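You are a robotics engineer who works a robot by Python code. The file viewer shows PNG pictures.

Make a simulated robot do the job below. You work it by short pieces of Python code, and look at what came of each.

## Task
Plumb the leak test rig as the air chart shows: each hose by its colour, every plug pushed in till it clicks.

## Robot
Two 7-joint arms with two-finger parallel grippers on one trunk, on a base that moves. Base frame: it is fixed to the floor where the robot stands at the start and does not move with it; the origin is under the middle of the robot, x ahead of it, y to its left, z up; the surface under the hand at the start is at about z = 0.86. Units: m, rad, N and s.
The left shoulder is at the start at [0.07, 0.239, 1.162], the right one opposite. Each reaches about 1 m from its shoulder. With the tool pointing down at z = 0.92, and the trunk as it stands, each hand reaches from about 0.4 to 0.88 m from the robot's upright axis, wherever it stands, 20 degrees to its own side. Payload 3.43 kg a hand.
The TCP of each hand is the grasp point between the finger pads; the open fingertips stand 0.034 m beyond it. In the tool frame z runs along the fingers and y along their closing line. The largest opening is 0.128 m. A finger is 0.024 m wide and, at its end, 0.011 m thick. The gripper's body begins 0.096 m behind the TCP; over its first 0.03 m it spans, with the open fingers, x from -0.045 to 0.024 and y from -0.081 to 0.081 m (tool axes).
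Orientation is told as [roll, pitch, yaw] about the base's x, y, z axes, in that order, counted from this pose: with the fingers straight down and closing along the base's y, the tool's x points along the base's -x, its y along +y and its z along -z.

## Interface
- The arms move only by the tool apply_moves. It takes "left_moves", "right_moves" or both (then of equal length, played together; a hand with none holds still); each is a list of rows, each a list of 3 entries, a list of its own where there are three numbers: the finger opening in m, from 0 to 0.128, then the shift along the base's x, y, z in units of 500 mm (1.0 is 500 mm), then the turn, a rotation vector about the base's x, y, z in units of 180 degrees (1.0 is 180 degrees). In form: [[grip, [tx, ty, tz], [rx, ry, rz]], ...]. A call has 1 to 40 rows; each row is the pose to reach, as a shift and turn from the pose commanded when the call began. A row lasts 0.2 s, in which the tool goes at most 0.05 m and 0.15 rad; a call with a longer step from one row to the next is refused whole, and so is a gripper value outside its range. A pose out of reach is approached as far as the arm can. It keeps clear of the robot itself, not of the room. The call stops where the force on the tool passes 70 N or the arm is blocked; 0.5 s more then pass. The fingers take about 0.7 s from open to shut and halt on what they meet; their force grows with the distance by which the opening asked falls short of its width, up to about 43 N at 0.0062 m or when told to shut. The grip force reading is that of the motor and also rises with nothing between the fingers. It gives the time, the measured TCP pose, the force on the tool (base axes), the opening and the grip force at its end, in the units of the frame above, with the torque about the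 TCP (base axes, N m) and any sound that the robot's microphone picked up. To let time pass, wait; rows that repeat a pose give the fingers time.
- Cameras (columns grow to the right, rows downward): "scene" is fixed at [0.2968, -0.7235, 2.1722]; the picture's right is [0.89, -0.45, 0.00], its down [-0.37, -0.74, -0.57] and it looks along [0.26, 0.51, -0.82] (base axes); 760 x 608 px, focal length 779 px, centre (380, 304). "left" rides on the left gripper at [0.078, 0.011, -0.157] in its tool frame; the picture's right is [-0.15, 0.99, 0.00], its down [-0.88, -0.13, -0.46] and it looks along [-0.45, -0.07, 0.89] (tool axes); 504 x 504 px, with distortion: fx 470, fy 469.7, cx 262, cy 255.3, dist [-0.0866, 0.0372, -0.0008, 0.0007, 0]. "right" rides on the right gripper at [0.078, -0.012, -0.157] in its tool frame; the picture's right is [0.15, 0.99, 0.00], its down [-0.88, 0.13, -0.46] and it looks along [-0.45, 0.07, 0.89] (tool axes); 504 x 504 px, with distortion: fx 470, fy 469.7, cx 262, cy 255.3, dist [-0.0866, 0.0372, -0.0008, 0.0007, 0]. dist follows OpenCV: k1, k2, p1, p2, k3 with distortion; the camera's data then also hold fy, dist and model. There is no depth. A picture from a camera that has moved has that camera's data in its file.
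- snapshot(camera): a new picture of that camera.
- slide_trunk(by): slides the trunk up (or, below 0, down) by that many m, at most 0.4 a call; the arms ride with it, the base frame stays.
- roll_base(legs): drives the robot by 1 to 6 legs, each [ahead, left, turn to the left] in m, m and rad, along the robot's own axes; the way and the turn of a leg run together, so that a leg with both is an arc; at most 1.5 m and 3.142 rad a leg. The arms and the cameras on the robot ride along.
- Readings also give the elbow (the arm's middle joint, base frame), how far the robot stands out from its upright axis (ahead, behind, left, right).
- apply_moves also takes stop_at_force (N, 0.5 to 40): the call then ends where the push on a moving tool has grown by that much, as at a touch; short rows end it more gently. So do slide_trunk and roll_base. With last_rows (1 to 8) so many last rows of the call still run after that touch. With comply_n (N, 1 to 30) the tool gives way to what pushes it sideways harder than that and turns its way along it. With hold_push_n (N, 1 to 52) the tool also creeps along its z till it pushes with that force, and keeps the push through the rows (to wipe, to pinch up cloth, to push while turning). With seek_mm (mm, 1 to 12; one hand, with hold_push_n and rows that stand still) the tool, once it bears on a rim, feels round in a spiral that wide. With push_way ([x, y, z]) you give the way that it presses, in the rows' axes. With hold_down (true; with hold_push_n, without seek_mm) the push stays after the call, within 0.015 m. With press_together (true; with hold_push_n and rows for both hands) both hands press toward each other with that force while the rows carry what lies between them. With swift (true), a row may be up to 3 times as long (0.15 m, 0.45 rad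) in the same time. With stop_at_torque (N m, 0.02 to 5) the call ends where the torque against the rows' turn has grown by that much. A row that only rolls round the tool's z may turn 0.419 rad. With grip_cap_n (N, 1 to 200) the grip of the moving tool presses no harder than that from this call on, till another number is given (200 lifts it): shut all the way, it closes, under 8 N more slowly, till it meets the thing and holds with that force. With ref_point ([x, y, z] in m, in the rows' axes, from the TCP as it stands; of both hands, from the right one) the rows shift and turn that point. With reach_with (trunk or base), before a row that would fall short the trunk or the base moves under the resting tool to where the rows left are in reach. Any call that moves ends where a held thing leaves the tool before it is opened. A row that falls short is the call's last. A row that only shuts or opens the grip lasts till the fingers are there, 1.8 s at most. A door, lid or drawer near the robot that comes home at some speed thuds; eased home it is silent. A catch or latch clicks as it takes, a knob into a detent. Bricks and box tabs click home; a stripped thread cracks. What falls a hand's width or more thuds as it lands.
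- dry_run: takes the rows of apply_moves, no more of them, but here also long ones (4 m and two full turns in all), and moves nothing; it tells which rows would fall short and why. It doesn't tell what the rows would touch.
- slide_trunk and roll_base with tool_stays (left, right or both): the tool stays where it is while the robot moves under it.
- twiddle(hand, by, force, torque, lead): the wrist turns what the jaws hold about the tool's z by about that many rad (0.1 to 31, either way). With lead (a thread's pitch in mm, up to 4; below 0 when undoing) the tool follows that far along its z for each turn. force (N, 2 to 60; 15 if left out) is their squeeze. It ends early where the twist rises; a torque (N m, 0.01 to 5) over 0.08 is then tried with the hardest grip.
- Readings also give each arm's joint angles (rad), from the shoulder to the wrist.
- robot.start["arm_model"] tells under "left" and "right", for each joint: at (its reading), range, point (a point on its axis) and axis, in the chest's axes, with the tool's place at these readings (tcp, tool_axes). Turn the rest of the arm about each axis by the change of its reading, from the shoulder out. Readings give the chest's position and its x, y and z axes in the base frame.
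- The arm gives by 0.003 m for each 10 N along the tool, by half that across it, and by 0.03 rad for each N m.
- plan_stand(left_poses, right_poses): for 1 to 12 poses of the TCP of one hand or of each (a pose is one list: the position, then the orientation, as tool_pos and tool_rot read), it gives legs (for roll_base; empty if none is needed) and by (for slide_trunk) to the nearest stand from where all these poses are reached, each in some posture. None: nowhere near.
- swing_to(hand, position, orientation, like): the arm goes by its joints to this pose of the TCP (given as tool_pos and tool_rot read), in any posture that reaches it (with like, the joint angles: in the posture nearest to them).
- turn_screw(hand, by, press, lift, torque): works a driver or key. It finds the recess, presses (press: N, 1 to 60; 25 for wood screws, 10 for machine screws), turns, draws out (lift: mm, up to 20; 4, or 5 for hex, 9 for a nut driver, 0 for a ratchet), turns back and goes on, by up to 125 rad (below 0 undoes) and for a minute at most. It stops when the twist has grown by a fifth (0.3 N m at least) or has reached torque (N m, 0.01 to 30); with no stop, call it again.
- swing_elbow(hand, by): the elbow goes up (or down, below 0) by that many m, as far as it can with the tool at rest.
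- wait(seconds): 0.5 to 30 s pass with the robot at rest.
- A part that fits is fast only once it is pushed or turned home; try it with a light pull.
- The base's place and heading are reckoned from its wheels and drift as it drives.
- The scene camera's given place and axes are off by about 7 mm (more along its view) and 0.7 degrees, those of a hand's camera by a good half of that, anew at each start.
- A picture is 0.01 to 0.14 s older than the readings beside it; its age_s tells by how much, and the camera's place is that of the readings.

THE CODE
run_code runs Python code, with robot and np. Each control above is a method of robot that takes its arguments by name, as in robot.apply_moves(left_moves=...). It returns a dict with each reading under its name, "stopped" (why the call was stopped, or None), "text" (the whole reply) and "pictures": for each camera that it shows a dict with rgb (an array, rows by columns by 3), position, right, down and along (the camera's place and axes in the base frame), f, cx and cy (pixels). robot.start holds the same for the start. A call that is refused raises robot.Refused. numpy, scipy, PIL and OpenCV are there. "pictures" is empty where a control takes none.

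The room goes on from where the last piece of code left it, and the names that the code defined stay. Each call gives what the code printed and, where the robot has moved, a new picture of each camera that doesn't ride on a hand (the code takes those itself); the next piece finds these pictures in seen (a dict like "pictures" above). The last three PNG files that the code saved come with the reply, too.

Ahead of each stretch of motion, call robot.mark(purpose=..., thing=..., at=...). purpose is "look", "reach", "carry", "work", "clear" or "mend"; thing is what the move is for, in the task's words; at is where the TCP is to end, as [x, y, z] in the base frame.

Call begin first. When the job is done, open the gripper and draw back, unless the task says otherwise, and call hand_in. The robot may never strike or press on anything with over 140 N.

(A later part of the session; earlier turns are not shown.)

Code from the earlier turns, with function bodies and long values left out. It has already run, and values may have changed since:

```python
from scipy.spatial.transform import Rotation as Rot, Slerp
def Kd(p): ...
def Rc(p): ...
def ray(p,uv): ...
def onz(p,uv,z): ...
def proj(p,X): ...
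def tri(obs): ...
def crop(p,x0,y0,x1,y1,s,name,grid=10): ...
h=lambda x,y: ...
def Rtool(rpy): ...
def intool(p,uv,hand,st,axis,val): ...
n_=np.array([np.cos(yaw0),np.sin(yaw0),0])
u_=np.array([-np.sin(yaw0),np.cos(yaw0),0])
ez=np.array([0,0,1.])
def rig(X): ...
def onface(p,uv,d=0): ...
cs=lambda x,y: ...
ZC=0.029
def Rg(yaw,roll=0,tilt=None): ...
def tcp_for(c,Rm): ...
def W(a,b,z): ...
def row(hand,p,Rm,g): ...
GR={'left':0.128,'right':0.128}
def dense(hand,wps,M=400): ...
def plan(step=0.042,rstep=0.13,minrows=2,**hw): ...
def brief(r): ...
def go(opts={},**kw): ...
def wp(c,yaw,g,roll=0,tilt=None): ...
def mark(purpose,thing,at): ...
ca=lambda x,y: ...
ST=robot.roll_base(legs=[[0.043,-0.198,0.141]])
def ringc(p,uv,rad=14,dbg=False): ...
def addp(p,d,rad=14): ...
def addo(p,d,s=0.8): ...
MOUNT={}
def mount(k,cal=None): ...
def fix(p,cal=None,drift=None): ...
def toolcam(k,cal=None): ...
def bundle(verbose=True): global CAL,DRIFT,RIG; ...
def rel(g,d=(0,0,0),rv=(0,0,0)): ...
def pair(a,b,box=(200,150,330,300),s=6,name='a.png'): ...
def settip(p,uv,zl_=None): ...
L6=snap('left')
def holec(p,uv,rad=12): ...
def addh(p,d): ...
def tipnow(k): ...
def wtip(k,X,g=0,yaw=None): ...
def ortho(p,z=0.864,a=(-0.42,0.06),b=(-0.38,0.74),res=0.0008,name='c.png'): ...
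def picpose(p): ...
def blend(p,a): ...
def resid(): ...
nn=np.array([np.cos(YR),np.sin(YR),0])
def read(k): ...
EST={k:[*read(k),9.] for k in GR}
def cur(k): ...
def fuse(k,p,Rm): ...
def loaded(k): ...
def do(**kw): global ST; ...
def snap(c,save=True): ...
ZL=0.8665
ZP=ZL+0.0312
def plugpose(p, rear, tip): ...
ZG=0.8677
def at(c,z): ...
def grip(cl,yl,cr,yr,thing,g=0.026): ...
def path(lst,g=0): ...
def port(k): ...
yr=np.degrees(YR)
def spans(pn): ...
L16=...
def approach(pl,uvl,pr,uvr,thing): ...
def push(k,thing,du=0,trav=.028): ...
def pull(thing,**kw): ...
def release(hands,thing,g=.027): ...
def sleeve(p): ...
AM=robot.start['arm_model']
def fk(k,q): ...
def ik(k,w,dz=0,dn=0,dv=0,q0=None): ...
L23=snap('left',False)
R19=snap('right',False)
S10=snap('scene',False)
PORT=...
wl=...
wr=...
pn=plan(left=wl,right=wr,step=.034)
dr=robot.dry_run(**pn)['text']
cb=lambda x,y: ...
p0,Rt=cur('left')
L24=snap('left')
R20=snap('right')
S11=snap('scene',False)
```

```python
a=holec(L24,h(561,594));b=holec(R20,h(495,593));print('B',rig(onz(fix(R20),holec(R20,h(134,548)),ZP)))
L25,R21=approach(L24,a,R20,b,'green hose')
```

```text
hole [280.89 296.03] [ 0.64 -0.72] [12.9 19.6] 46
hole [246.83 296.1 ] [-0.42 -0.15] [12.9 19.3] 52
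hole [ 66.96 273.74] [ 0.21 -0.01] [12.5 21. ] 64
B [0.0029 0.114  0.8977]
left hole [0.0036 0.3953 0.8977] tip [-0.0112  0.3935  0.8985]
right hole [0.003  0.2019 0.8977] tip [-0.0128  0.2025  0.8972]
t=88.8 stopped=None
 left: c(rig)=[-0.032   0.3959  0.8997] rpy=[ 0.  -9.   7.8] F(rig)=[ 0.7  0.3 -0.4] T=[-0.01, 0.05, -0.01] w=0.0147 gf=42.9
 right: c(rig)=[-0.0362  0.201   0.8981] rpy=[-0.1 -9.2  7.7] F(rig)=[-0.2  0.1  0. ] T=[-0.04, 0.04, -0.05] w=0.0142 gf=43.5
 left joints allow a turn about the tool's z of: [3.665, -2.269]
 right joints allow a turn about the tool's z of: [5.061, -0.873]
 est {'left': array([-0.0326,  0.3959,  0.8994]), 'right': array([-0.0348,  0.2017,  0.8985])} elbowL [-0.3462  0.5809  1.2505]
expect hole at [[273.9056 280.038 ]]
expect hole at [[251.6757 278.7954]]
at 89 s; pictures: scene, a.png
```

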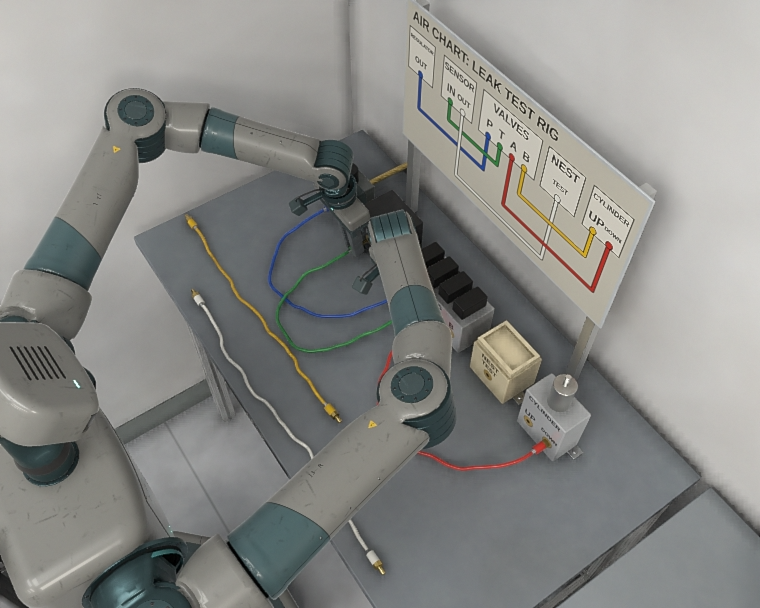

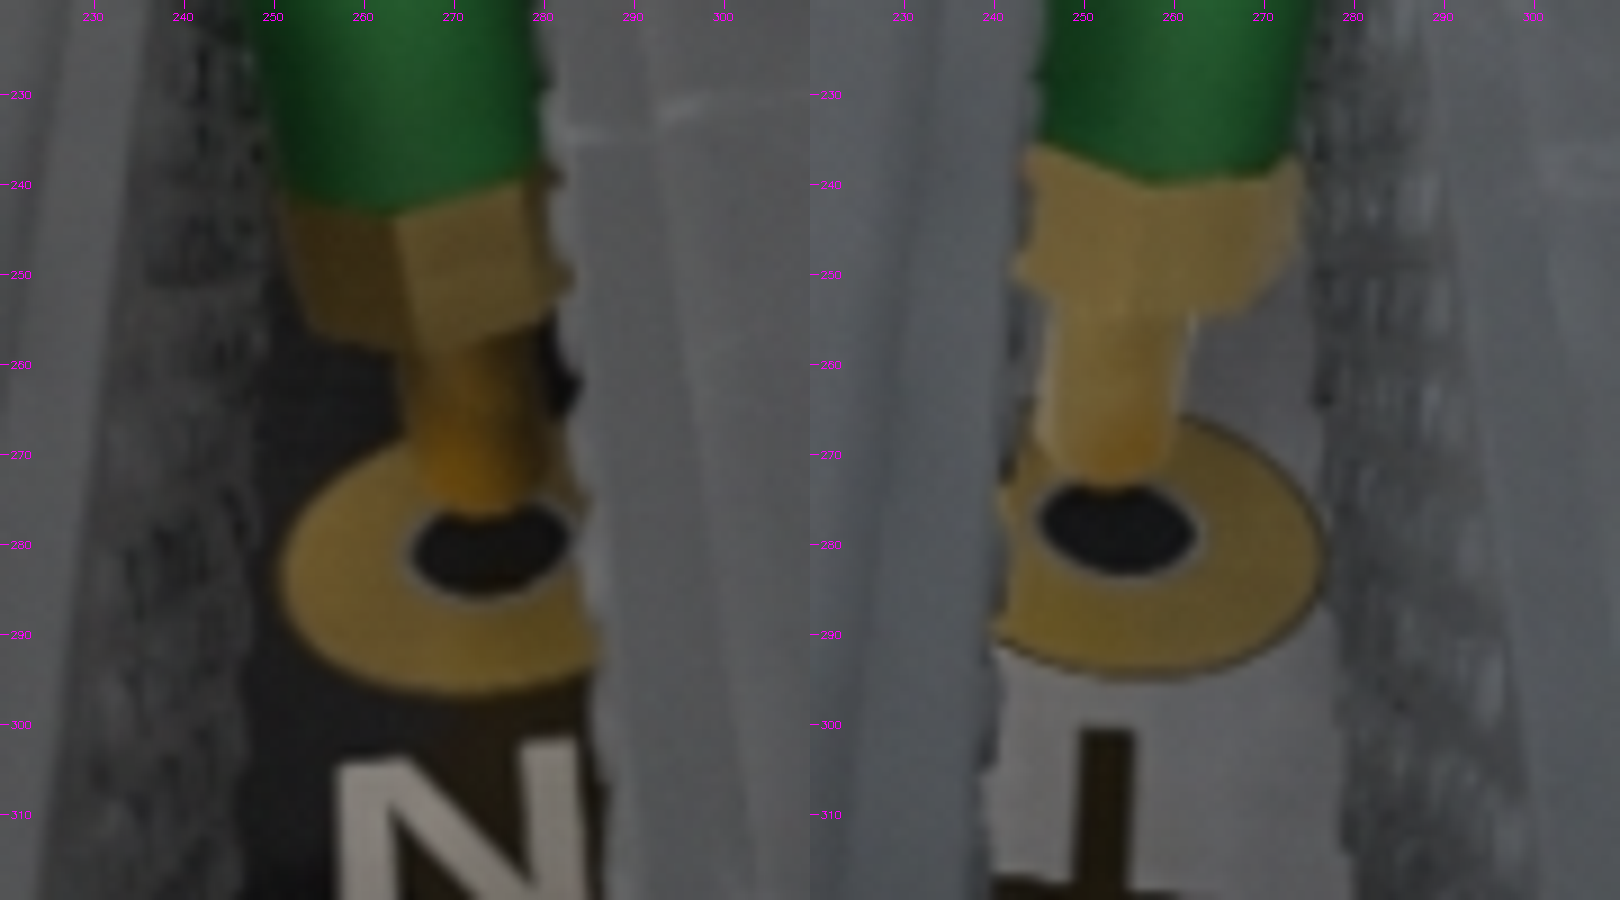

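```python
ok=push('left','green hose plug into sensor IN',du=-.0001)
if ok: ok=push('right','green hose plug into valve port T',du=.0011)
print(ok)
if ok: pull('green hose plugs',left=.014,right=.014)
pair(snap('left',False),snap('right',False),(220,170,310,320),5)
S12=snap('scene',False);ortho(S12);
```

```text
t=90.8 stopped=None
 left: c(rig)=[-0.0141  0.3948  0.9014] rpy=[ 0.1 -7.8  7.8] F(rig)=[-19.7   1.    2.7] T=[-0.07, 0.59, -0.04] w=0.0146 gf=43.0
 right: c(rig)=[-0.0364  0.2014  0.9023] rpy=[ 0.1 -8.8  7.6] F(rig)=[ 0.8 -0.1 -0.9] T=[0.0, 0.0, -0.02] w=0.0142 gf=43.7
 left joints allow a turn about the tool's z of: [3.665, -2.443]
 heard: snap
 est {'left': array([-0.0045,  0.3956,  0.8995]), 'right': array([-0.0355,  0.2015,  0.8994])} elbowL [-0.3337  0.5634  1.247 ]
t=93.0 stopped=None
 left: c(rig)=[-0.0141  0.3947  0.9014] rpy=[ 0.1 -7.6  7.9] F(rig)=[-17.6   2.6   2.8] T=[0.01, 0.53, 0.01] w=0.0146 gf=42.3
 right: c(rig)=[-0.0159  0.2021  0.8993] rpy=[-0.2 -7.4  7.5] F(rig)=[-17.3  -3.3  -3. ] T=[-0.15, 0.58, -0.1] w=0.0142 gf=42.9
 right joints allow a turn about the tool's z of: [5.061, -0.873]
 heard: snap
 est {'left': array([-0.0045,  0.3956,  0.8995]), 'right': array([-0.0075,  0.2025,  0.8994])} elbowL [-0.3315  0.5628  1.2442]
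True
t=93.9 stopped=None
 left: c(rig)=[-0.0139  0.3943  0.9001] rpy=[ 0.1 -9.3  7.7] F(rig)=[5.2 1.1 3.2] T=[0.06, -0.15, 0.02] w=0.0146 gf=42.8
 right: c(rig)=[-0.0164  0.2025  0.8993] rpy=[ 0.2 -9.2  7.6] F(rig)=[ 9.7  3.3 -2.9] T=[0.1, -0.16, 0.11] w=0.0142 gf=43.2
 left_mean force: [1.22, 1.47, 3.39]
 right_mean force: [6.5, 3.58, -2.65]
 left joints allow a turn about the tool's z of: [3.665, -2.443]
 right joints allow a turn about the tool's z of: [5.061, -0.873]
 est {'left': array([-0.0185,  0.3957,  0.8995]), 'right': array([-0.0215,  0.2025,  0.8994])} elbowL [-0.3383  0.5741  1.2473]
at 94 s; pictures: scene, a.png, c.png
```

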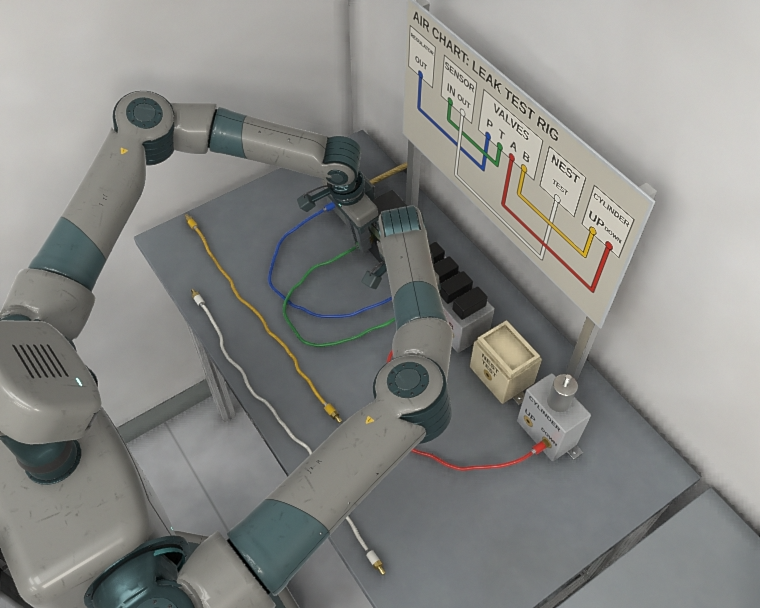

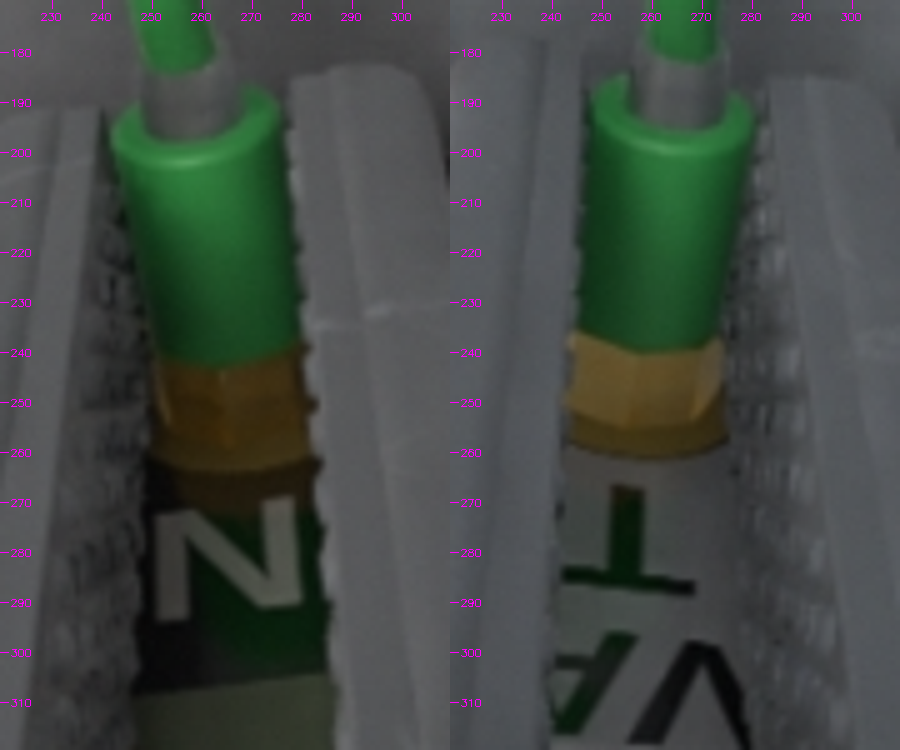

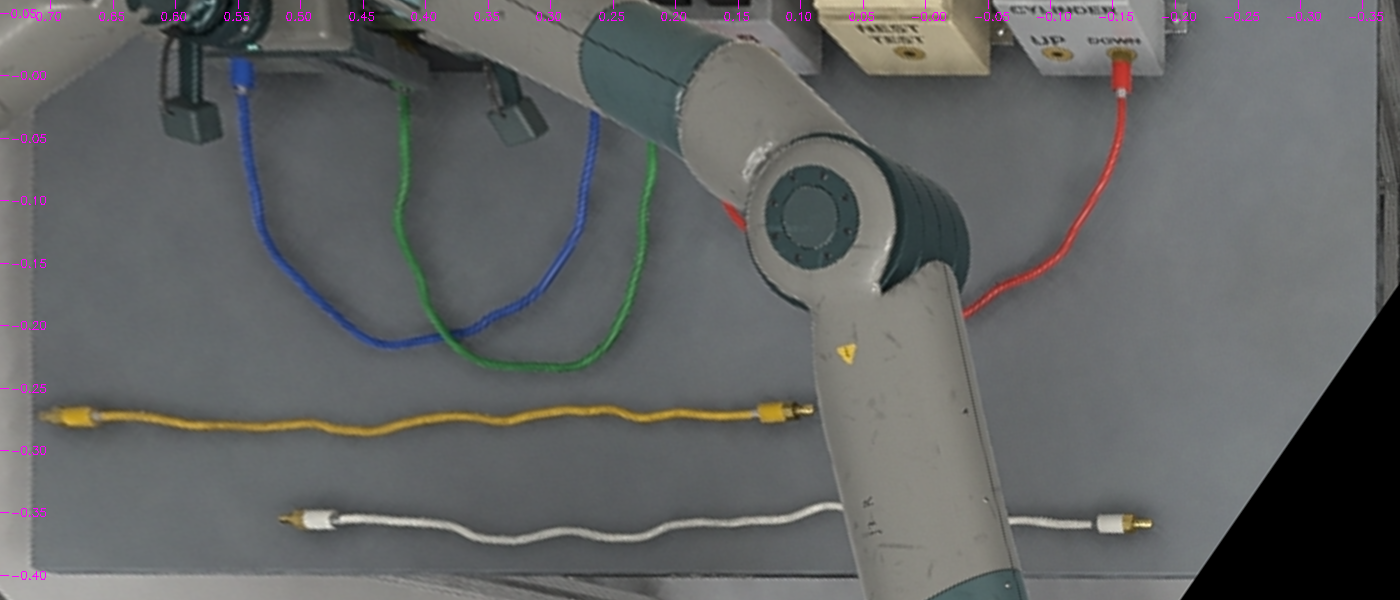

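```python
def worst(w,dn=0,dv=0,dz=0):
    C=np.array(ST['chest axes']).T;o=np.array(ST['chest position'])+dz*ez+dn*n_+dv*u_
    s=rig(o+C@np.array(AM['left']['point'][1]));wv=rig(w[0]-w[1][:,2]*.236);d=wv-s;l=np.linalg.norm(d);d/=l
    a=(.4296**2-.338**2+l*l)/(2*l);off=np.sqrt(max(0,.4296**2-a*a))
    return round(l,3),round(s[1]+a*d[1]+off*np.sqrt(1-d[1]**2),3)
keys={'left':dict(yL=(-.272,.672,ZG,97),yLup=(-.272,.66,.97,97),B=(-.004,.114,.9,yr),Bup=(-.07,.114,1.07,yr),wL=(-.354,.483,ZG,98),wLh=(-.354,.483,.93,98),OUT=(-.004,.345,.9,yr),OUTup=(-.07,.345,1.09,yr)),
'right':dict(yR=(-.27,.121,ZG,-81),UP=(-.004,-.115,.9,yr),wR=(-.358,-.152,ZG,-82),wRh=(-.358,-.152,.93,-82),TEST=(-.004,0,.9,yr),TESTup=(-.07,0,1.09,yr))}
for dn,dv in [(0,0),(-.03,-.08),(-.05,-.08),(-.04,-.12)]:
    print('stand',dn,dv)
    for k in keys:
        for nme,v in keys[k].items():
            w=path([v])[0];q,e,el=ik(k,w,0,dn,dv);print('  ',nme,round(e,4),np.round(q,2),worst(w,dn,dv) if k=='left' else '')
```

```text
stand 0 0
   yL 0.0 [ 1.95  1.45 -2.07  1.9   1.43 -1.5   2.01] (np.float64(0.504), np.float64(0.742))
   yLup 0.0 [ 2.12  1.43 -1.98  1.91  1.54 -1.74  2.  ] (np.float64(0.5), np.float64(0.741))
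   B 0.0 [ 1.81  0.19 -1.99  1.28  1.77 -1.21  1.03] (np.float64(0.655), np.float64(0.388))
   Bup 0.0 [ 2.08  0.25 -1.91  1.46  1.94 -1.38  1.1 ] (np.float64(0.617), np.float64(0.411))
   wL 0.0 [ 1.95  1.29 -2.11  2.43  1.43 -1.52  2.7 ] (np.float64(0.338), np.float64(0.728))
   wLh 0.0 [ 2.13  1.29 -2.09  2.43  1.6  -1.61  2.67] (np.float64(0.338), np.float64(0.728))
   OUT 0.0 [ 1.85  0.61 -2.05  1.43  1.73 -1.18  0.77] (np.float64(0.623), np.float64(0.557))
   OUTup 0.0 [ 2.15  0.68 -1.97  1.58  1.9  -1.45  0.8 ] (np.float64(0.589), np.float64(0.578))
   yR 0.0 [ 1.81  0.06 -1.92  1.87 -1.4   1.34  0.15] 
   UP 0.0 [ 1.69  0.54 -1.76  1.43 -1.58  1.35 -2.24] 
   wR 0.0076 [ 1.75  0.78 -1.91  2.47 -1.63  1.5   0.11] 
   wRh 0.0077 [ 2.03  0.76 -2.    2.47 -1.42  1.41  0.05] 
   TEST 0.0 [ 1.68  0.32 -1.75  1.34 -1.57  1.36 -2.11] 
   TESTup 0.0 [ 1.93  0.38 -1.62  1.49 -1.38  1.61 -2.02] 
stand -0.03 -0.08
   yL 0.0 [ 1.96  1.42 -2.1   1.62  1.46 -1.45  1.76] (np.float64(0.578), np.float64(0.66))
   yLup 0.0 [ 2.12  1.41 -2.01  1.64  1.5  -1.69  1.75] (np.float64(0.574), np.float64(0.659))
   B 0.0 [ 1.79  0.3  -2.    1.23  1.77 -1.21  0.88] (np.float64(0.664), np.float64(0.354))
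   Bup 0.0 [ 2.07  0.38 -1.93  1.43  1.92 -1.4   0.96] (np.float64(0.624), np.float64(0.382))
   wL 0.0 [ 1.95  1.42 -2.08  2.24  1.42 -1.55  2.39] (np.float64(0.4), np.float64(0.66))
   wLh 0.0 [ 2.07  1.43 -2.01  2.24  1.54 -1.68  2.36] (np.float64(0.4), np.float64(0.66))
   OUT 0.0 [ 1.81  0.66 -2.03  1.25  1.77 -1.2   0.53] (np.float64(0.661), np.float64(0.492))
   OUTup 0.0 [ 2.13  0.75 -1.98  1.42  1.87 -1.49  0.59] (np.float64(0.626), np.float64(0.519))
   yR 0.0 [ 1.8  -0.12 -1.92  1.59 -1.33  1.36  0.04] 
   UP 0.0 [ 1.67  0.34 -1.75  1.24 -1.56  1.36 -2.24] 
   wR 0.0 [ 1.73  0.55 -1.86  2.35 -1.59  1.48  0.21] 
   wRh 0.0 [ 1.99  0.53 -1.95  2.35 -1.39  1.36  0.15] 
   TEST 0.0 [ 1.65  0.11 -1.74  1.06 -1.55  1.38 -2.18] 
   TESTup 0.0 [ 1.91  0.17 -1.61  1.25 -1.4   1.62 -2.06] 
stand -0.05 -0.08
   yL 0.0 [ 1.97  1.36 -2.13  1.56  1.49 -1.42  1.75] (np.float64(0.593), np.float64(0.655))
   yLup 0.0 [ 2.13  1.36 -2.06  1.58  1.53 -1.66  1.74] (np.float64(0.589), np.float64(0.654))
   B 0.0 [ 1.77  0.26 -1.99  1.12  1.79 -1.22  0.81] (np.float64(0.684), np.float64(0.337))
   Bup 0.0 [ 2.05  0.35 -1.93  1.34  1.92 -1.41  0.9 ] (np.float64(0.642), np.float64(0.37))
   wL 0.0 [ 1.96  1.38 -2.1   2.19  1.43 -1.52  2.38] (np.float64(0.417), np.float64(0.657))
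   wLh 0.0 [ 2.08  1.38 -2.04  2.19  1.55 -1.65  2.35] (np.float64(0.417), np.float64(0.656))
   OUT 0.0 [ 1.79  0.62 -2.02  1.14  1.79 -1.22  0.47] (np.float64(0.68), np.float64(0.474))
   OUTup 0.0 [ 2.1   0.71 -1.98  1.33  1.88 -1.49  0.55] (np.float64(0.645), np.float64(0.505))
   yR 0.0 [ 1.78 -0.12 -1.91  1.53 -1.34  1.38 -0.02] 
   UP 0.0 [ 1.66  0.3  -1.74  1.13 -1.55  1.37 -2.31] 
   wR 0.0 [ 1.74  0.55 -1.87  2.3  -1.58  1.48  0.15] 
   wRh 0.0 [ 1.98  0.53 -1.95  2.3  -1.39  1.38  0.09] 
   TEST 0.0 [ 1.64  0.06 -1.73  0.94 -1.54  1.39 -2.26] 
   TESTup 0.0 [ 1.9   0.14 -1.62  1.15 -1.41  1.62 -2.12] 
stand -0.04 -0.12
   yL 0.0 [ 1.96  1.39 -2.12  1.48  1.49 -1.42  1.64] (np.float64(0.613), np.float64(0.618))
   yLup 0.0 [ 2.12  1.39 -2.04  1.5   1.5  -1.66  1.63] (np.float64(0.608), np.float64(0.617))
   B 0.0 [ 1.79  0.35 -2.    1.21  1.78 -1.21  0.8 ] (np.float64(0.668), np.float64(0.336))
   Bup 0.0 [ 2.07  0.44 -1.94  1.42  1.91 -1.41  0.89] (np.float64(0.626), np.float64(0.367))
   wL 0.0 [ 1.94  1.47 -2.06  2.15  1.41 -1.55  2.25] (np.float64(0.43), np.float64(0.624))
   wLh 0.0 [ 2.05  1.47 -1.99  2.15  1.52 -1.7   2.23] (np.float64(0.43), np.float64(0.624))
   OUT 0.0 [ 1.79  0.68 -2.02  1.16  1.79 -1.22  0.42] (np.float64(0.678), np.float64(0.458))
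   OUTup 0.0 [ 2.11  0.77 -1.98  1.34  1.87 -1.5   0.49] (np.float64(0.643), np.float64(0.487))
   yR 0.0 [ 1.77 -0.21 -1.9   1.44 -1.32  1.39 -0.01] 
   UP 0.0 [ 1.66  0.25 -1.74  1.14 -1.55  1.37 -2.24] 
   wR 0.0 [ 1.75  0.44 -1.87  2.28 -1.56  1.45  0.24] 
   wRh 0.0 [ 2.01  0.41 -1.96  2.28 -1.36  1.32  0.17] 
   TEST 0.0 [ 1.64 -0.01 -1.73  0.9  -1.54  1.39 -2.22] 
   TESTup 0.0 [ 1.9   0.07 -1.61  1.12 -1.4   1.62 -2.09]
at 94 s; pictures: none, as the robot has not moved
```

```python
wl=path([(-.027,.395,.935,yr),(-.11,.47,.99,50)],.028)
wr=path([(-.029,.202,.935,yr),(-.17,.17,.99,-45)],.028)
print(worst(wl[-1]))
pn=plan(left=wl,right=wr);dr=robot.dry_run(**pn)['text'];print(len(pn['left_moves']),dr)
def camgap(pn):
    out=[]
    for a,b in zip(pn['left_moves'],pn['right_moves']):
        X=[]
        for k,m in (('left',a),('right',b)):
            p,Rm=cur(k);Rm=Rot.from_rotvec(np.array(m[2])*np.pi).as_matrix()@Rm;p=p+np.array(m[1])*.5
            X.append(np.array([p+Rm@np.array(v) for v in [MOUNT[k][0]+[.01,0,-.01],[0,.06,-.12],[0,-.06,-.12]]]))
        out.append(np.linalg.norm(X[0][:,None]-X[1][None],axis=2).min())
    return np.array(out)
print(camgap(pn))
if dr.startswith('every') and camgap(pn).min()>.07 and worst(wl[-1])[1]<.66:
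    release(['left','right'],'green hose',.025)
    r=go(left=wl,right=wr)
    if not r['stopped']:
        mark('reach','yellow hose plugs',wl[-1][0]-.035*n_-.095*u_)
        ST=robot.roll_base(legs=[[-0.035,-0.095,0]]);brief(ST);print(ST['robot x, y, heading'])
        for k in GR: EST[k]=[*read(k),1.5]
```

```text
(np.float64(0.549), np.float64(0.653))
10 every row is in reach
[0.0723 0.0762 0.087  0.099  0.1127 0.128  0.145  0.1586 0.1537 0.1519]
t=95.8 stopped=None
 left: c(rig)=[-0.0145  0.3961  0.9001] rpy=[-0.1 -9.3  7.8] F(rig)=[-0.1  0.2 -0.6] T=[0.01, 0.05, 0.04] w=0.0244 gf=0.1
 right: c(rig)=[-0.016   0.2024  0.8989] rpy=[ 0.1 -9.2  7.6] F(rig)=[ 0.8  1.2 -0.2] T=[-0.01, 0.02, 0.0] w=0.025 gf=0.1
 left_mean force: [1.1, -0.02, -0.56]
 right_mean force: [0.47, -0.1, 0.08]
 left joints allow a turn about the tool's z of: [3.665, -2.443]
 right joints allow a turn about the tool's z of: [5.061, -0.873]
 est {'left': array([-0.0174,  0.3958,  0.8996]), 'right': array([-0.0201,  0.2025,  0.8993])} elbowL [-0.3398  0.5776  1.248 ]
t=98.4 stopped=None
 left: c(rig)=[-0.1118  0.4703  0.9879] rpy=[ 0.1 -8.8 50. ] F(rig)=[ 1.1  1.4 -0.6] T=[-0.03, 0.01, -0.02] w=0.0283 gf=0.1
 right: c(rig)=[-0.1708  0.1688  0.992 ] rpy=[  0.1  -9.1 -45.1] F(rig)=[ 0.4 -0.9 -0.3] T=[0.01, 0.03, 0.04] w=0.0281 gf=0.1
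 left joints allow a turn about the tool's z of: [4.363, -1.571]
 right joints allow a turn about the tool's z of: [4.014, -2.269]
 est {'left': array([-0.1107,  0.4701,  0.9892]), 'right': array([-0.1703,  0.1695,  0.9908])} elbowL [-0.4186  0.6367  1.2974]
t=100.4 stopped=None
 left: c(rig)=[-0.1485  0.3759  0.9896] rpy=[-0.1 -8.8 50.1] F(rig)=[ 0.9  0.5 -0.6] T=[0.02, 0.0, 0.0] w=0.0283 gf=0.1
 right: c(rig)=[-0.2077  0.0735  0.9918] rpy=[ -0.1  -9.1 -45. ] F(rig)=[ 0.1  0.3 -0.1] T=[-0.02, 0.04, 0.02] w=0.0281 gf=0.0
[0.0367, -0.2944, 0.138]
at 100 s; pictures: scene
```

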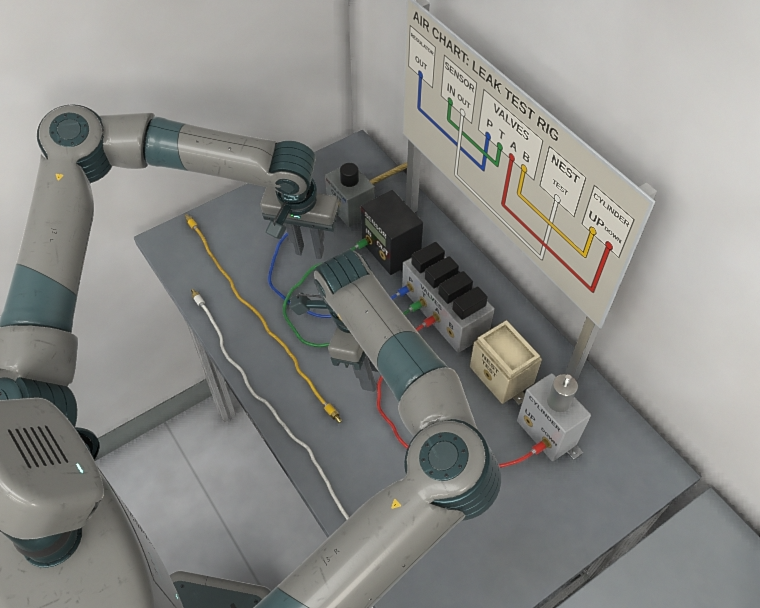

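```python
wl=path([(-.272,.668,.92,96)],.029);wr=path([(-.27,.121,.92,-81)],.029)
pn=plan(left=wl,right=wr);dr=robot.dry_run(**pn)['text'];print(len(pn['left_moves']),dr,camgap(pn).min())
def worstpath(pn):
    p,Rm=cur('left');return max(worst((p+np.array(m[1])*.5,Rot.from_rotvec(np.array(m[2])*np.pi).as_matrix()@Rm))[1] for m in pn['left_moves'])
print(worstpath(pn))
if dr.startswith('every') and worstpath(pn)<.67:
    mark('reach','yellow hose plugs',wl[-1][0])
    r=do(**pn);L26=snap('left');R22=snap('right')
```

```text
9 every row is in reach 0.1603126462233654
0.642
t=102.7 stopped=None
 left: c(rig)=[-0.2716  0.6673  0.9166] rpy=[ 0.1 -8.6 95.9] F(rig)=[-0.9 -0.5  0.6] T=[0.01, 0.0, 0.0] w=0.0283 gf=0.1
 right: c(rig)=[-0.2689  0.1201  0.9191] rpy=[  0.1  -9.3 -81. ] F(rig)=[-0.8  0.5 -0.2] T=[0.01, 0.01, -0.02] w=0.0281 gf=0.1
 left joints allow a turn about the tool's z of: [4.538, -1.222]
 right joints allow a turn about the tool's z of: [3.142, -2.967]
 est {'left': array([-0.2717,  0.6675,  0.9179]), 'right': array([-0.2693,  0.1204,  0.9194])} elbowL [-0.6141  0.6354  1.1937]
at 103 s; pictures: scene, left.png, right.png
```

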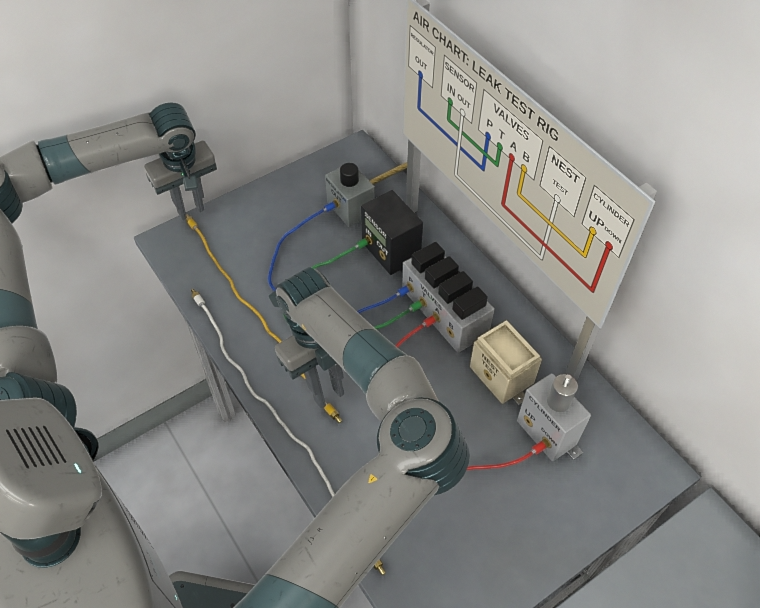

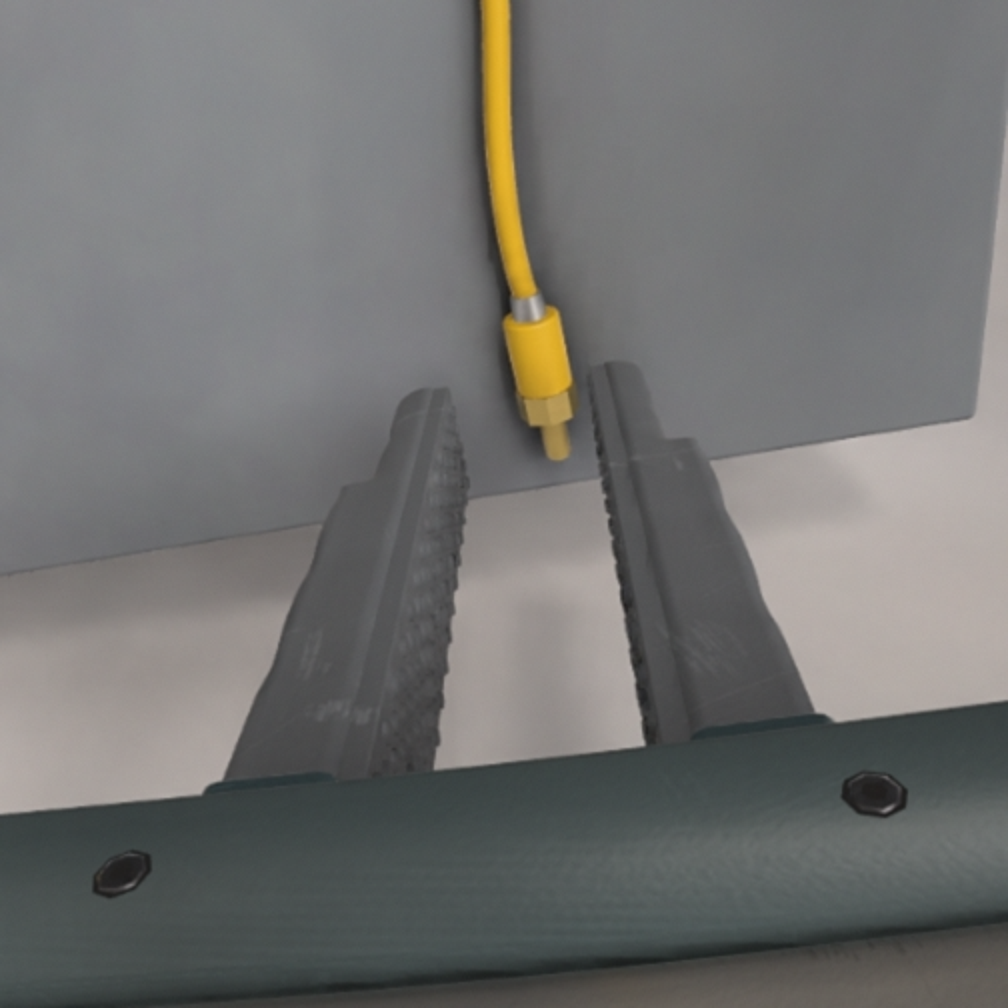

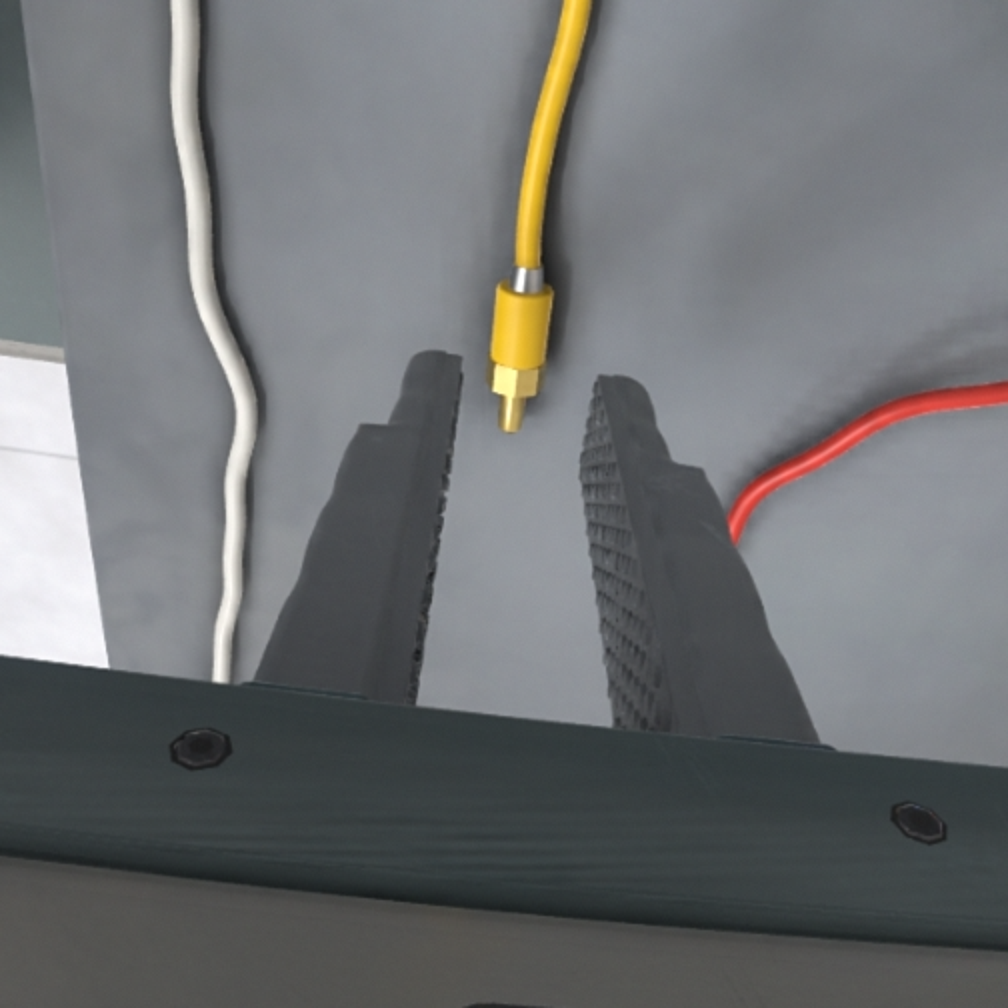

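```python
cl,yl=plugpose(L26,(524,297),(559,460));cr,yr_=plugpose(R22,(528,268),(510,433))
grip(cl,yl,cr,yr_,'yellow hose plugs',g=.0255)
L27=snap('left',False);R23=snap('right',False);pair(L27,R23)
```

```text
plug c [-0.2745  0.6763  0.8665] yaw 98.88289347205867 len 0.04881433436945159
plug c [-0.2696  0.1181  0.8665] yaw -78.61417432756748 len 0.048146217488742815
t=104.1 stopped=None
 left: c(rig)=[-0.2737  0.6747  0.8687] rpy=[-0.1 -9.5 98.9] F(rig)=[ 1.   1.1 -0.8] T=[-0.02, 0.0, 0.0] w=0.0249 gf=0.0
 right: c(rig)=[-0.2707  0.1164  0.8675] rpy=[ -0.1  -8.8 -78.5] F(rig)=[0. 0. 0.] T=[-0.01, 0.03, 0.02] w=0.0251 gf=0.2
 left joints allow a turn about the tool's z of: [4.712, -1.222]
 right joints allow a turn about the tool's z of: [3.142, -2.967]
 est {'left': array([-0.2742,  0.6757,  0.8681]), 'right': array([-0.27  ,  0.1175,  0.8676])} elbowL [-0.6101  0.6388  1.1818]
t=104.7 stopped=None
 left: c(rig)=[-0.2751  0.676   0.8689] rpy=[-0.1 -9.4 98.9] F(rig)=[ 0.6 -0.5 -0.2] T=[0.0, 0.02, -0.01] w=0.014 gf=43.3
 right: c(rig)=[-0.2711  0.1165  0.8671] rpy=[ -0.2  -8.9 -78.5] F(rig)=[ 0.7  0.2 -0.1] T=[0.02, -0.03, 0.04] w=0.0144 gf=43.0
 left_mean force: [0.25, -0.06, -0.22]
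 right_mean force: [0.08, 0.21, 0.12]
 left joints allow a turn about the tool's z of: [4.712, -1.222]
 right joints allow a turn about the tool's z of: [3.142, -2.967]
 est {'left': array([-0.2744,  0.6758,  0.8683]), 'right': array([-0.2703,  0.1173,  0.8675])} elbowL [-0.6132  0.6386  1.1791]
at 105 s; pictures: scene, a.png
```

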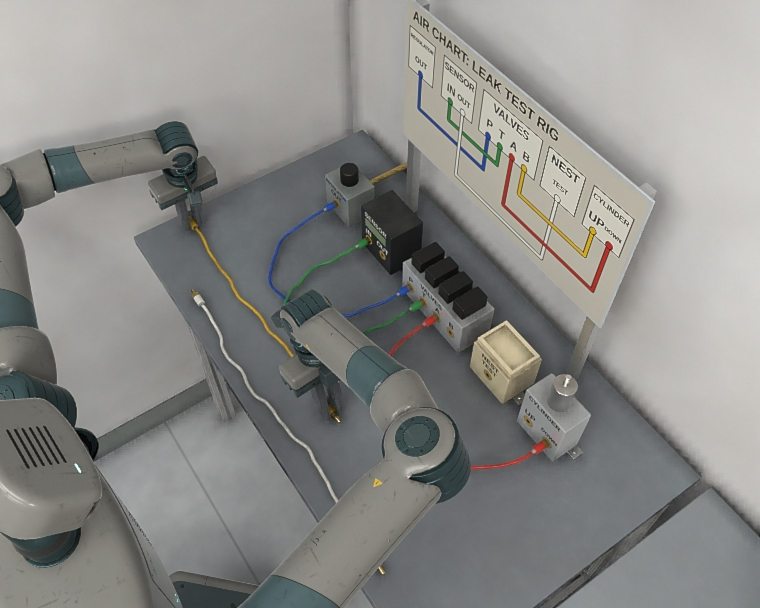

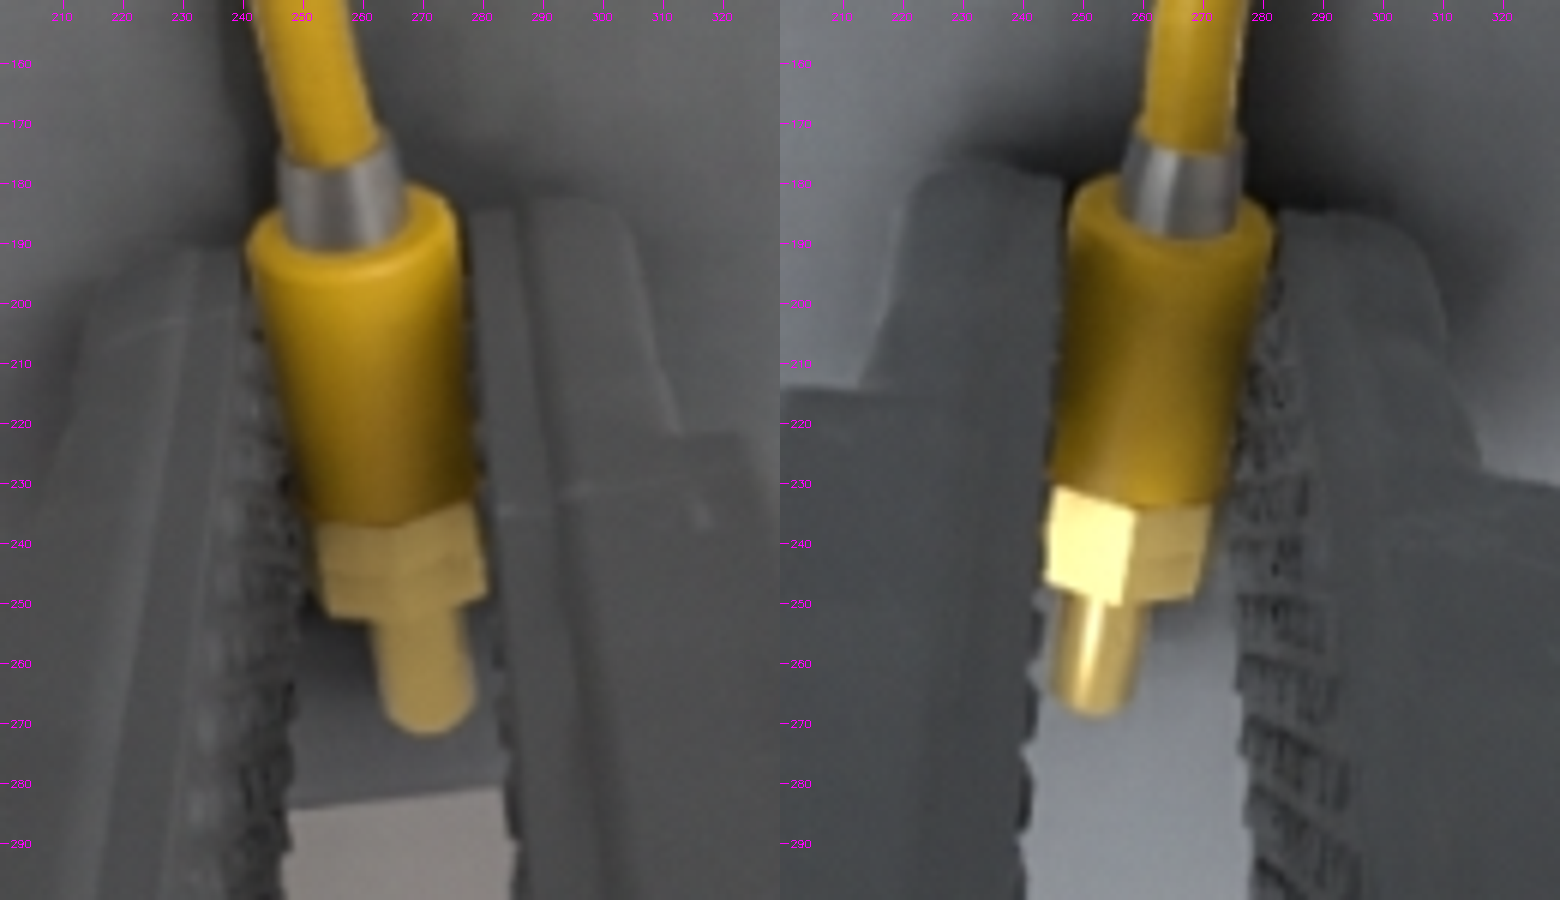

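```python
settip(L27,(271.3,271.6),ZL);settip(R23,(251.3,268.5),ZL)
wl=path([(-.272,.667,.92,95),(-.245,.56,1.03,75),(-.15,.28,1.08,35),(-.07,.12,1.05,10),(-.05,.114,.96,yr)])+[wtip('left',PORT['B']-.02*nn)]
wr=path([(-.268,.118,.92,-78),(-.242,.06,1.03,-60),(-.15,-.06,1.08,-20),(-.07,-.112,1.05,5),(-.05,-.115,.96,yr)])+[wtip('right',PORT['UP']-.02*nn)]
pn=plan(left=wl,right=wr,step=.038);print(len(pn['left_moves']));dr=robot.dry_run(**pn)['text'];print(dr)
print(spans(pn),camgap(pn).min(),worstpath(pn))
if dr.startswith('every') and spans(pn).max()<0.559 and camgap(pn).min()>.07:
    mark('carry','yellow hose',wl[-1][0])
    r=do(**pn)
    L28=snap('left');R24=snap('right')
```

```text
left tip in tool [-0.0286 -0.0008  0.0353]
right tip in tool [-0.0301 -0.0006  0.0349]
24
every row is in reach
[0.5572 0.5496 0.54   0.53   0.5188 0.5053 0.4882 0.4698 0.4506 0.431  0.4109 0.3902 0.3691 0.3474 0.3248 0.3016 0.2784 0.2555 0.2347 0.2303 0.2293 0.2289
 0.2287 0.2289] 0.10871139530159003 0.643
t=110.5 stopped=None
 left: c(rig)=[-0.0464  0.1124  0.9033] rpy=[-0.1 -9.1  7.6] F(rig)=[-0.4 -0.2 -0.1] T=[0.01, -0.02, -0.03] w=0.0139 gf=43.1
 right: c(rig)=[-0.0477 -0.1131  0.8999] rpy=[ 0.1 -9.1  7.6] F(rig)=[ 0.6 -0.4  0.1] T=[0.0, 0.02, -0.02] w=0.0143 gf=42.6
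 left joints allow a turn about the tool's z of: [3.84, -1.92]
 right joints allow a turn about the tool's z of: [5.061, -0.873]
 est {'left': array([-0.0463,  0.1138,  0.901 ]), 'right': array([-0.0482, -0.1136,  0.8993])} elbowL [-0.3102  0.3668  1.2238]
at 111 s; pictures: scene, left.png, right.png
```

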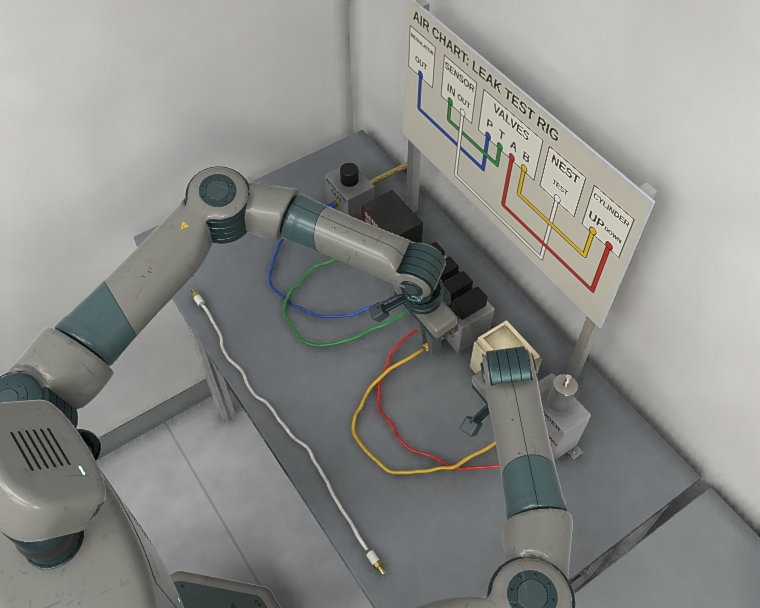

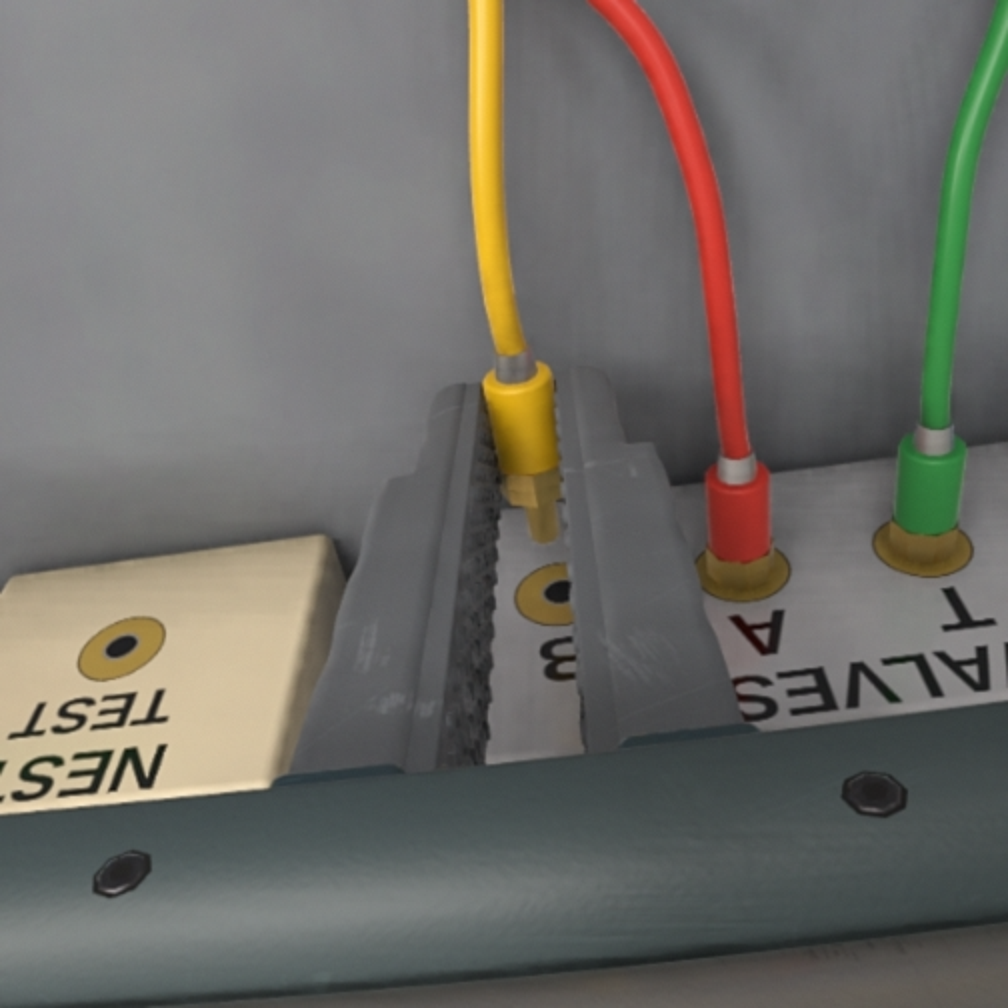

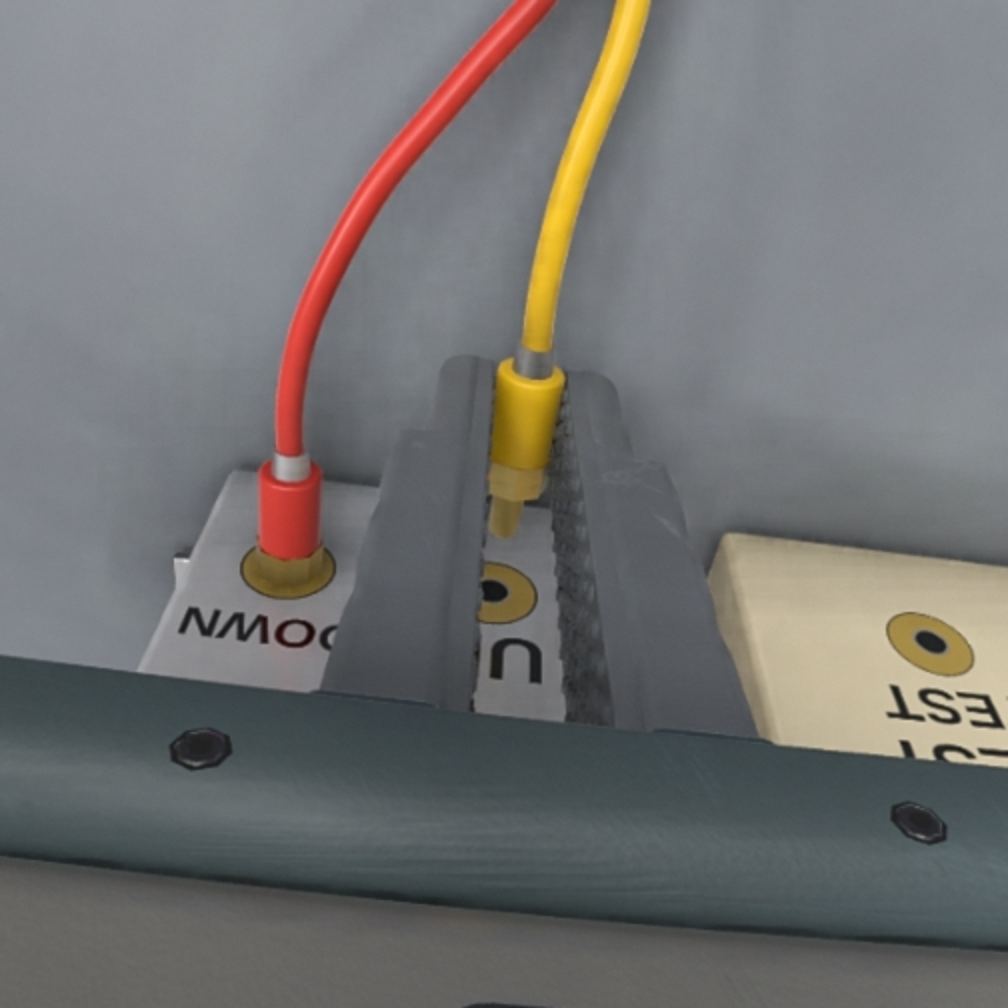

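```python
L29=snap('left',False);R25=snap('right',False)
def hz(p,a,b,d):
    q=fix(p);A=onz(q,a,ZP);B=onz(q,b,ZP);H=q['position'][2]-ZP
    print('  ',rig(A),rig(B),'spacing',np.linalg.norm(A-B),'hand is higher than estimated by',H*(d/np.linalg.norm(A-B)-1),'est z',(p['tp']+p['tR'][:,2]*ZC)[2],'pic z',picpose(p)[0][2]-.0286)
for p in (L28,L29): hz(p,holec(p,h(560,593)),holec(p,h(121,648)),.1141)
for p in (R24,R25): hz(p,holec(p,h(491,591)),holec(p,h(931,643)),.1148)
hz(L16,holec(L16,h(555,611)),holec(L16,h(74,671)),.1252);hz(R20,holec(R20,h(495,593)),holec(R20,h(134,548)),.088);hz(L6,holec(L6,h(561,621)),holec(L6,h(913,573)),.088)
```

```text
hole [280.57 295.41] [ 0.82 -0.84] [12.8 20.1] 44
hole [ 60.19 322.84] [-0.06 -0.91] [10.6 19.7] 72
   [0.002  0.1144 0.8977] [0.0011 0.0005 0.8977] spacing 0.11396644502650777 hand is higher than estimated by 0.0002034983218953731 est z 0.9016449790997274 pic z 0.9031832939776309
hole [280.56 295.39] [ 0.81 -0.86] [12.8 20.1] 44
hole [ 60.24 322.81] [-0.01 -0.94] [10.6 19.8] 70
   [0.0019 0.1144 0.8977] [0.001  0.0005 0.8977] spacing 0.1139269767240502 hand is higher than estimated by 0.00026372768714298645 est z 0.9016449790997274 pic z 0.9031832939776309
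hole [245.12 295.07] [-0.13 -0.18] [12.7 19.4] 46
hole [464.98 320.65] [-0.27 -0.6 ] [10.7 19.6] 69
   [ 0.0007 -0.1155  0.8977] [ 0.0008 -0.0014  0.8977] spacing 0.11407763420131102 hand is higher than estimated by 0.0011042135768320241 est z 0.8991683295097428 pic z 0.89901186798875
hole [245.24 295.1 ] [-0.01 -0.15] [12.6 19.2] 46
hole [464.99 320.66] [-0.26 -0.59] [10.7 19.6] 69
   [ 0.0007 -0.1154  0.8977] [ 0.0009 -0.0014  0.8977] spacing 0.11402510293788035 hand is higher than estimated by 0.001185058949692998 est z 0.8991683295097428 pic z 0.89901186798875
hole [277.03 305.68] [-0.22  0.43] [13.1 19.4] 50
hole [ 36.97 334.37] [ 0.22 -0.88] [10.4 19.5] 67
   [0.0049 0.5198 0.8977] [0.0037 0.3948 0.8977] spacing 0.1249972960957042 hand is higher than estimated by 0.0002762715115907633 est z 0.898432451450786 pic z 0.8975949084018522
hole [246.83 296.1 ] [-0.42 -0.15] [12.9 19.3] 52
hole [ 66.96 273.74] [ 0.21 -0.01] [12.5 21. ] 64
   [0.003  0.2019 0.8977] [0.0029 0.114  0.8977] spacing 0.0879403421732987 hand is higher than estimated by 0.00011742029099848296 est z 0.8981486204258408 pic z 0.8973200156367254
hole [280.57 309.48] [ 0.32 -0.77] [12.8 19.9] 46
hole [456.36 286.08] [ 0.11 -0.17] [12.4 20.3] 68
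   [0.0026 0.1584 0.8977] [0.0034 0.2464 0.8977] spacing 0.08793930586223396 hand is higher than estimated by 0.00012027524760649944 est z 0.9019533403720982 pic z 0.9018285684232453
at 111 s; pictures: none, as the robot has not moved
```

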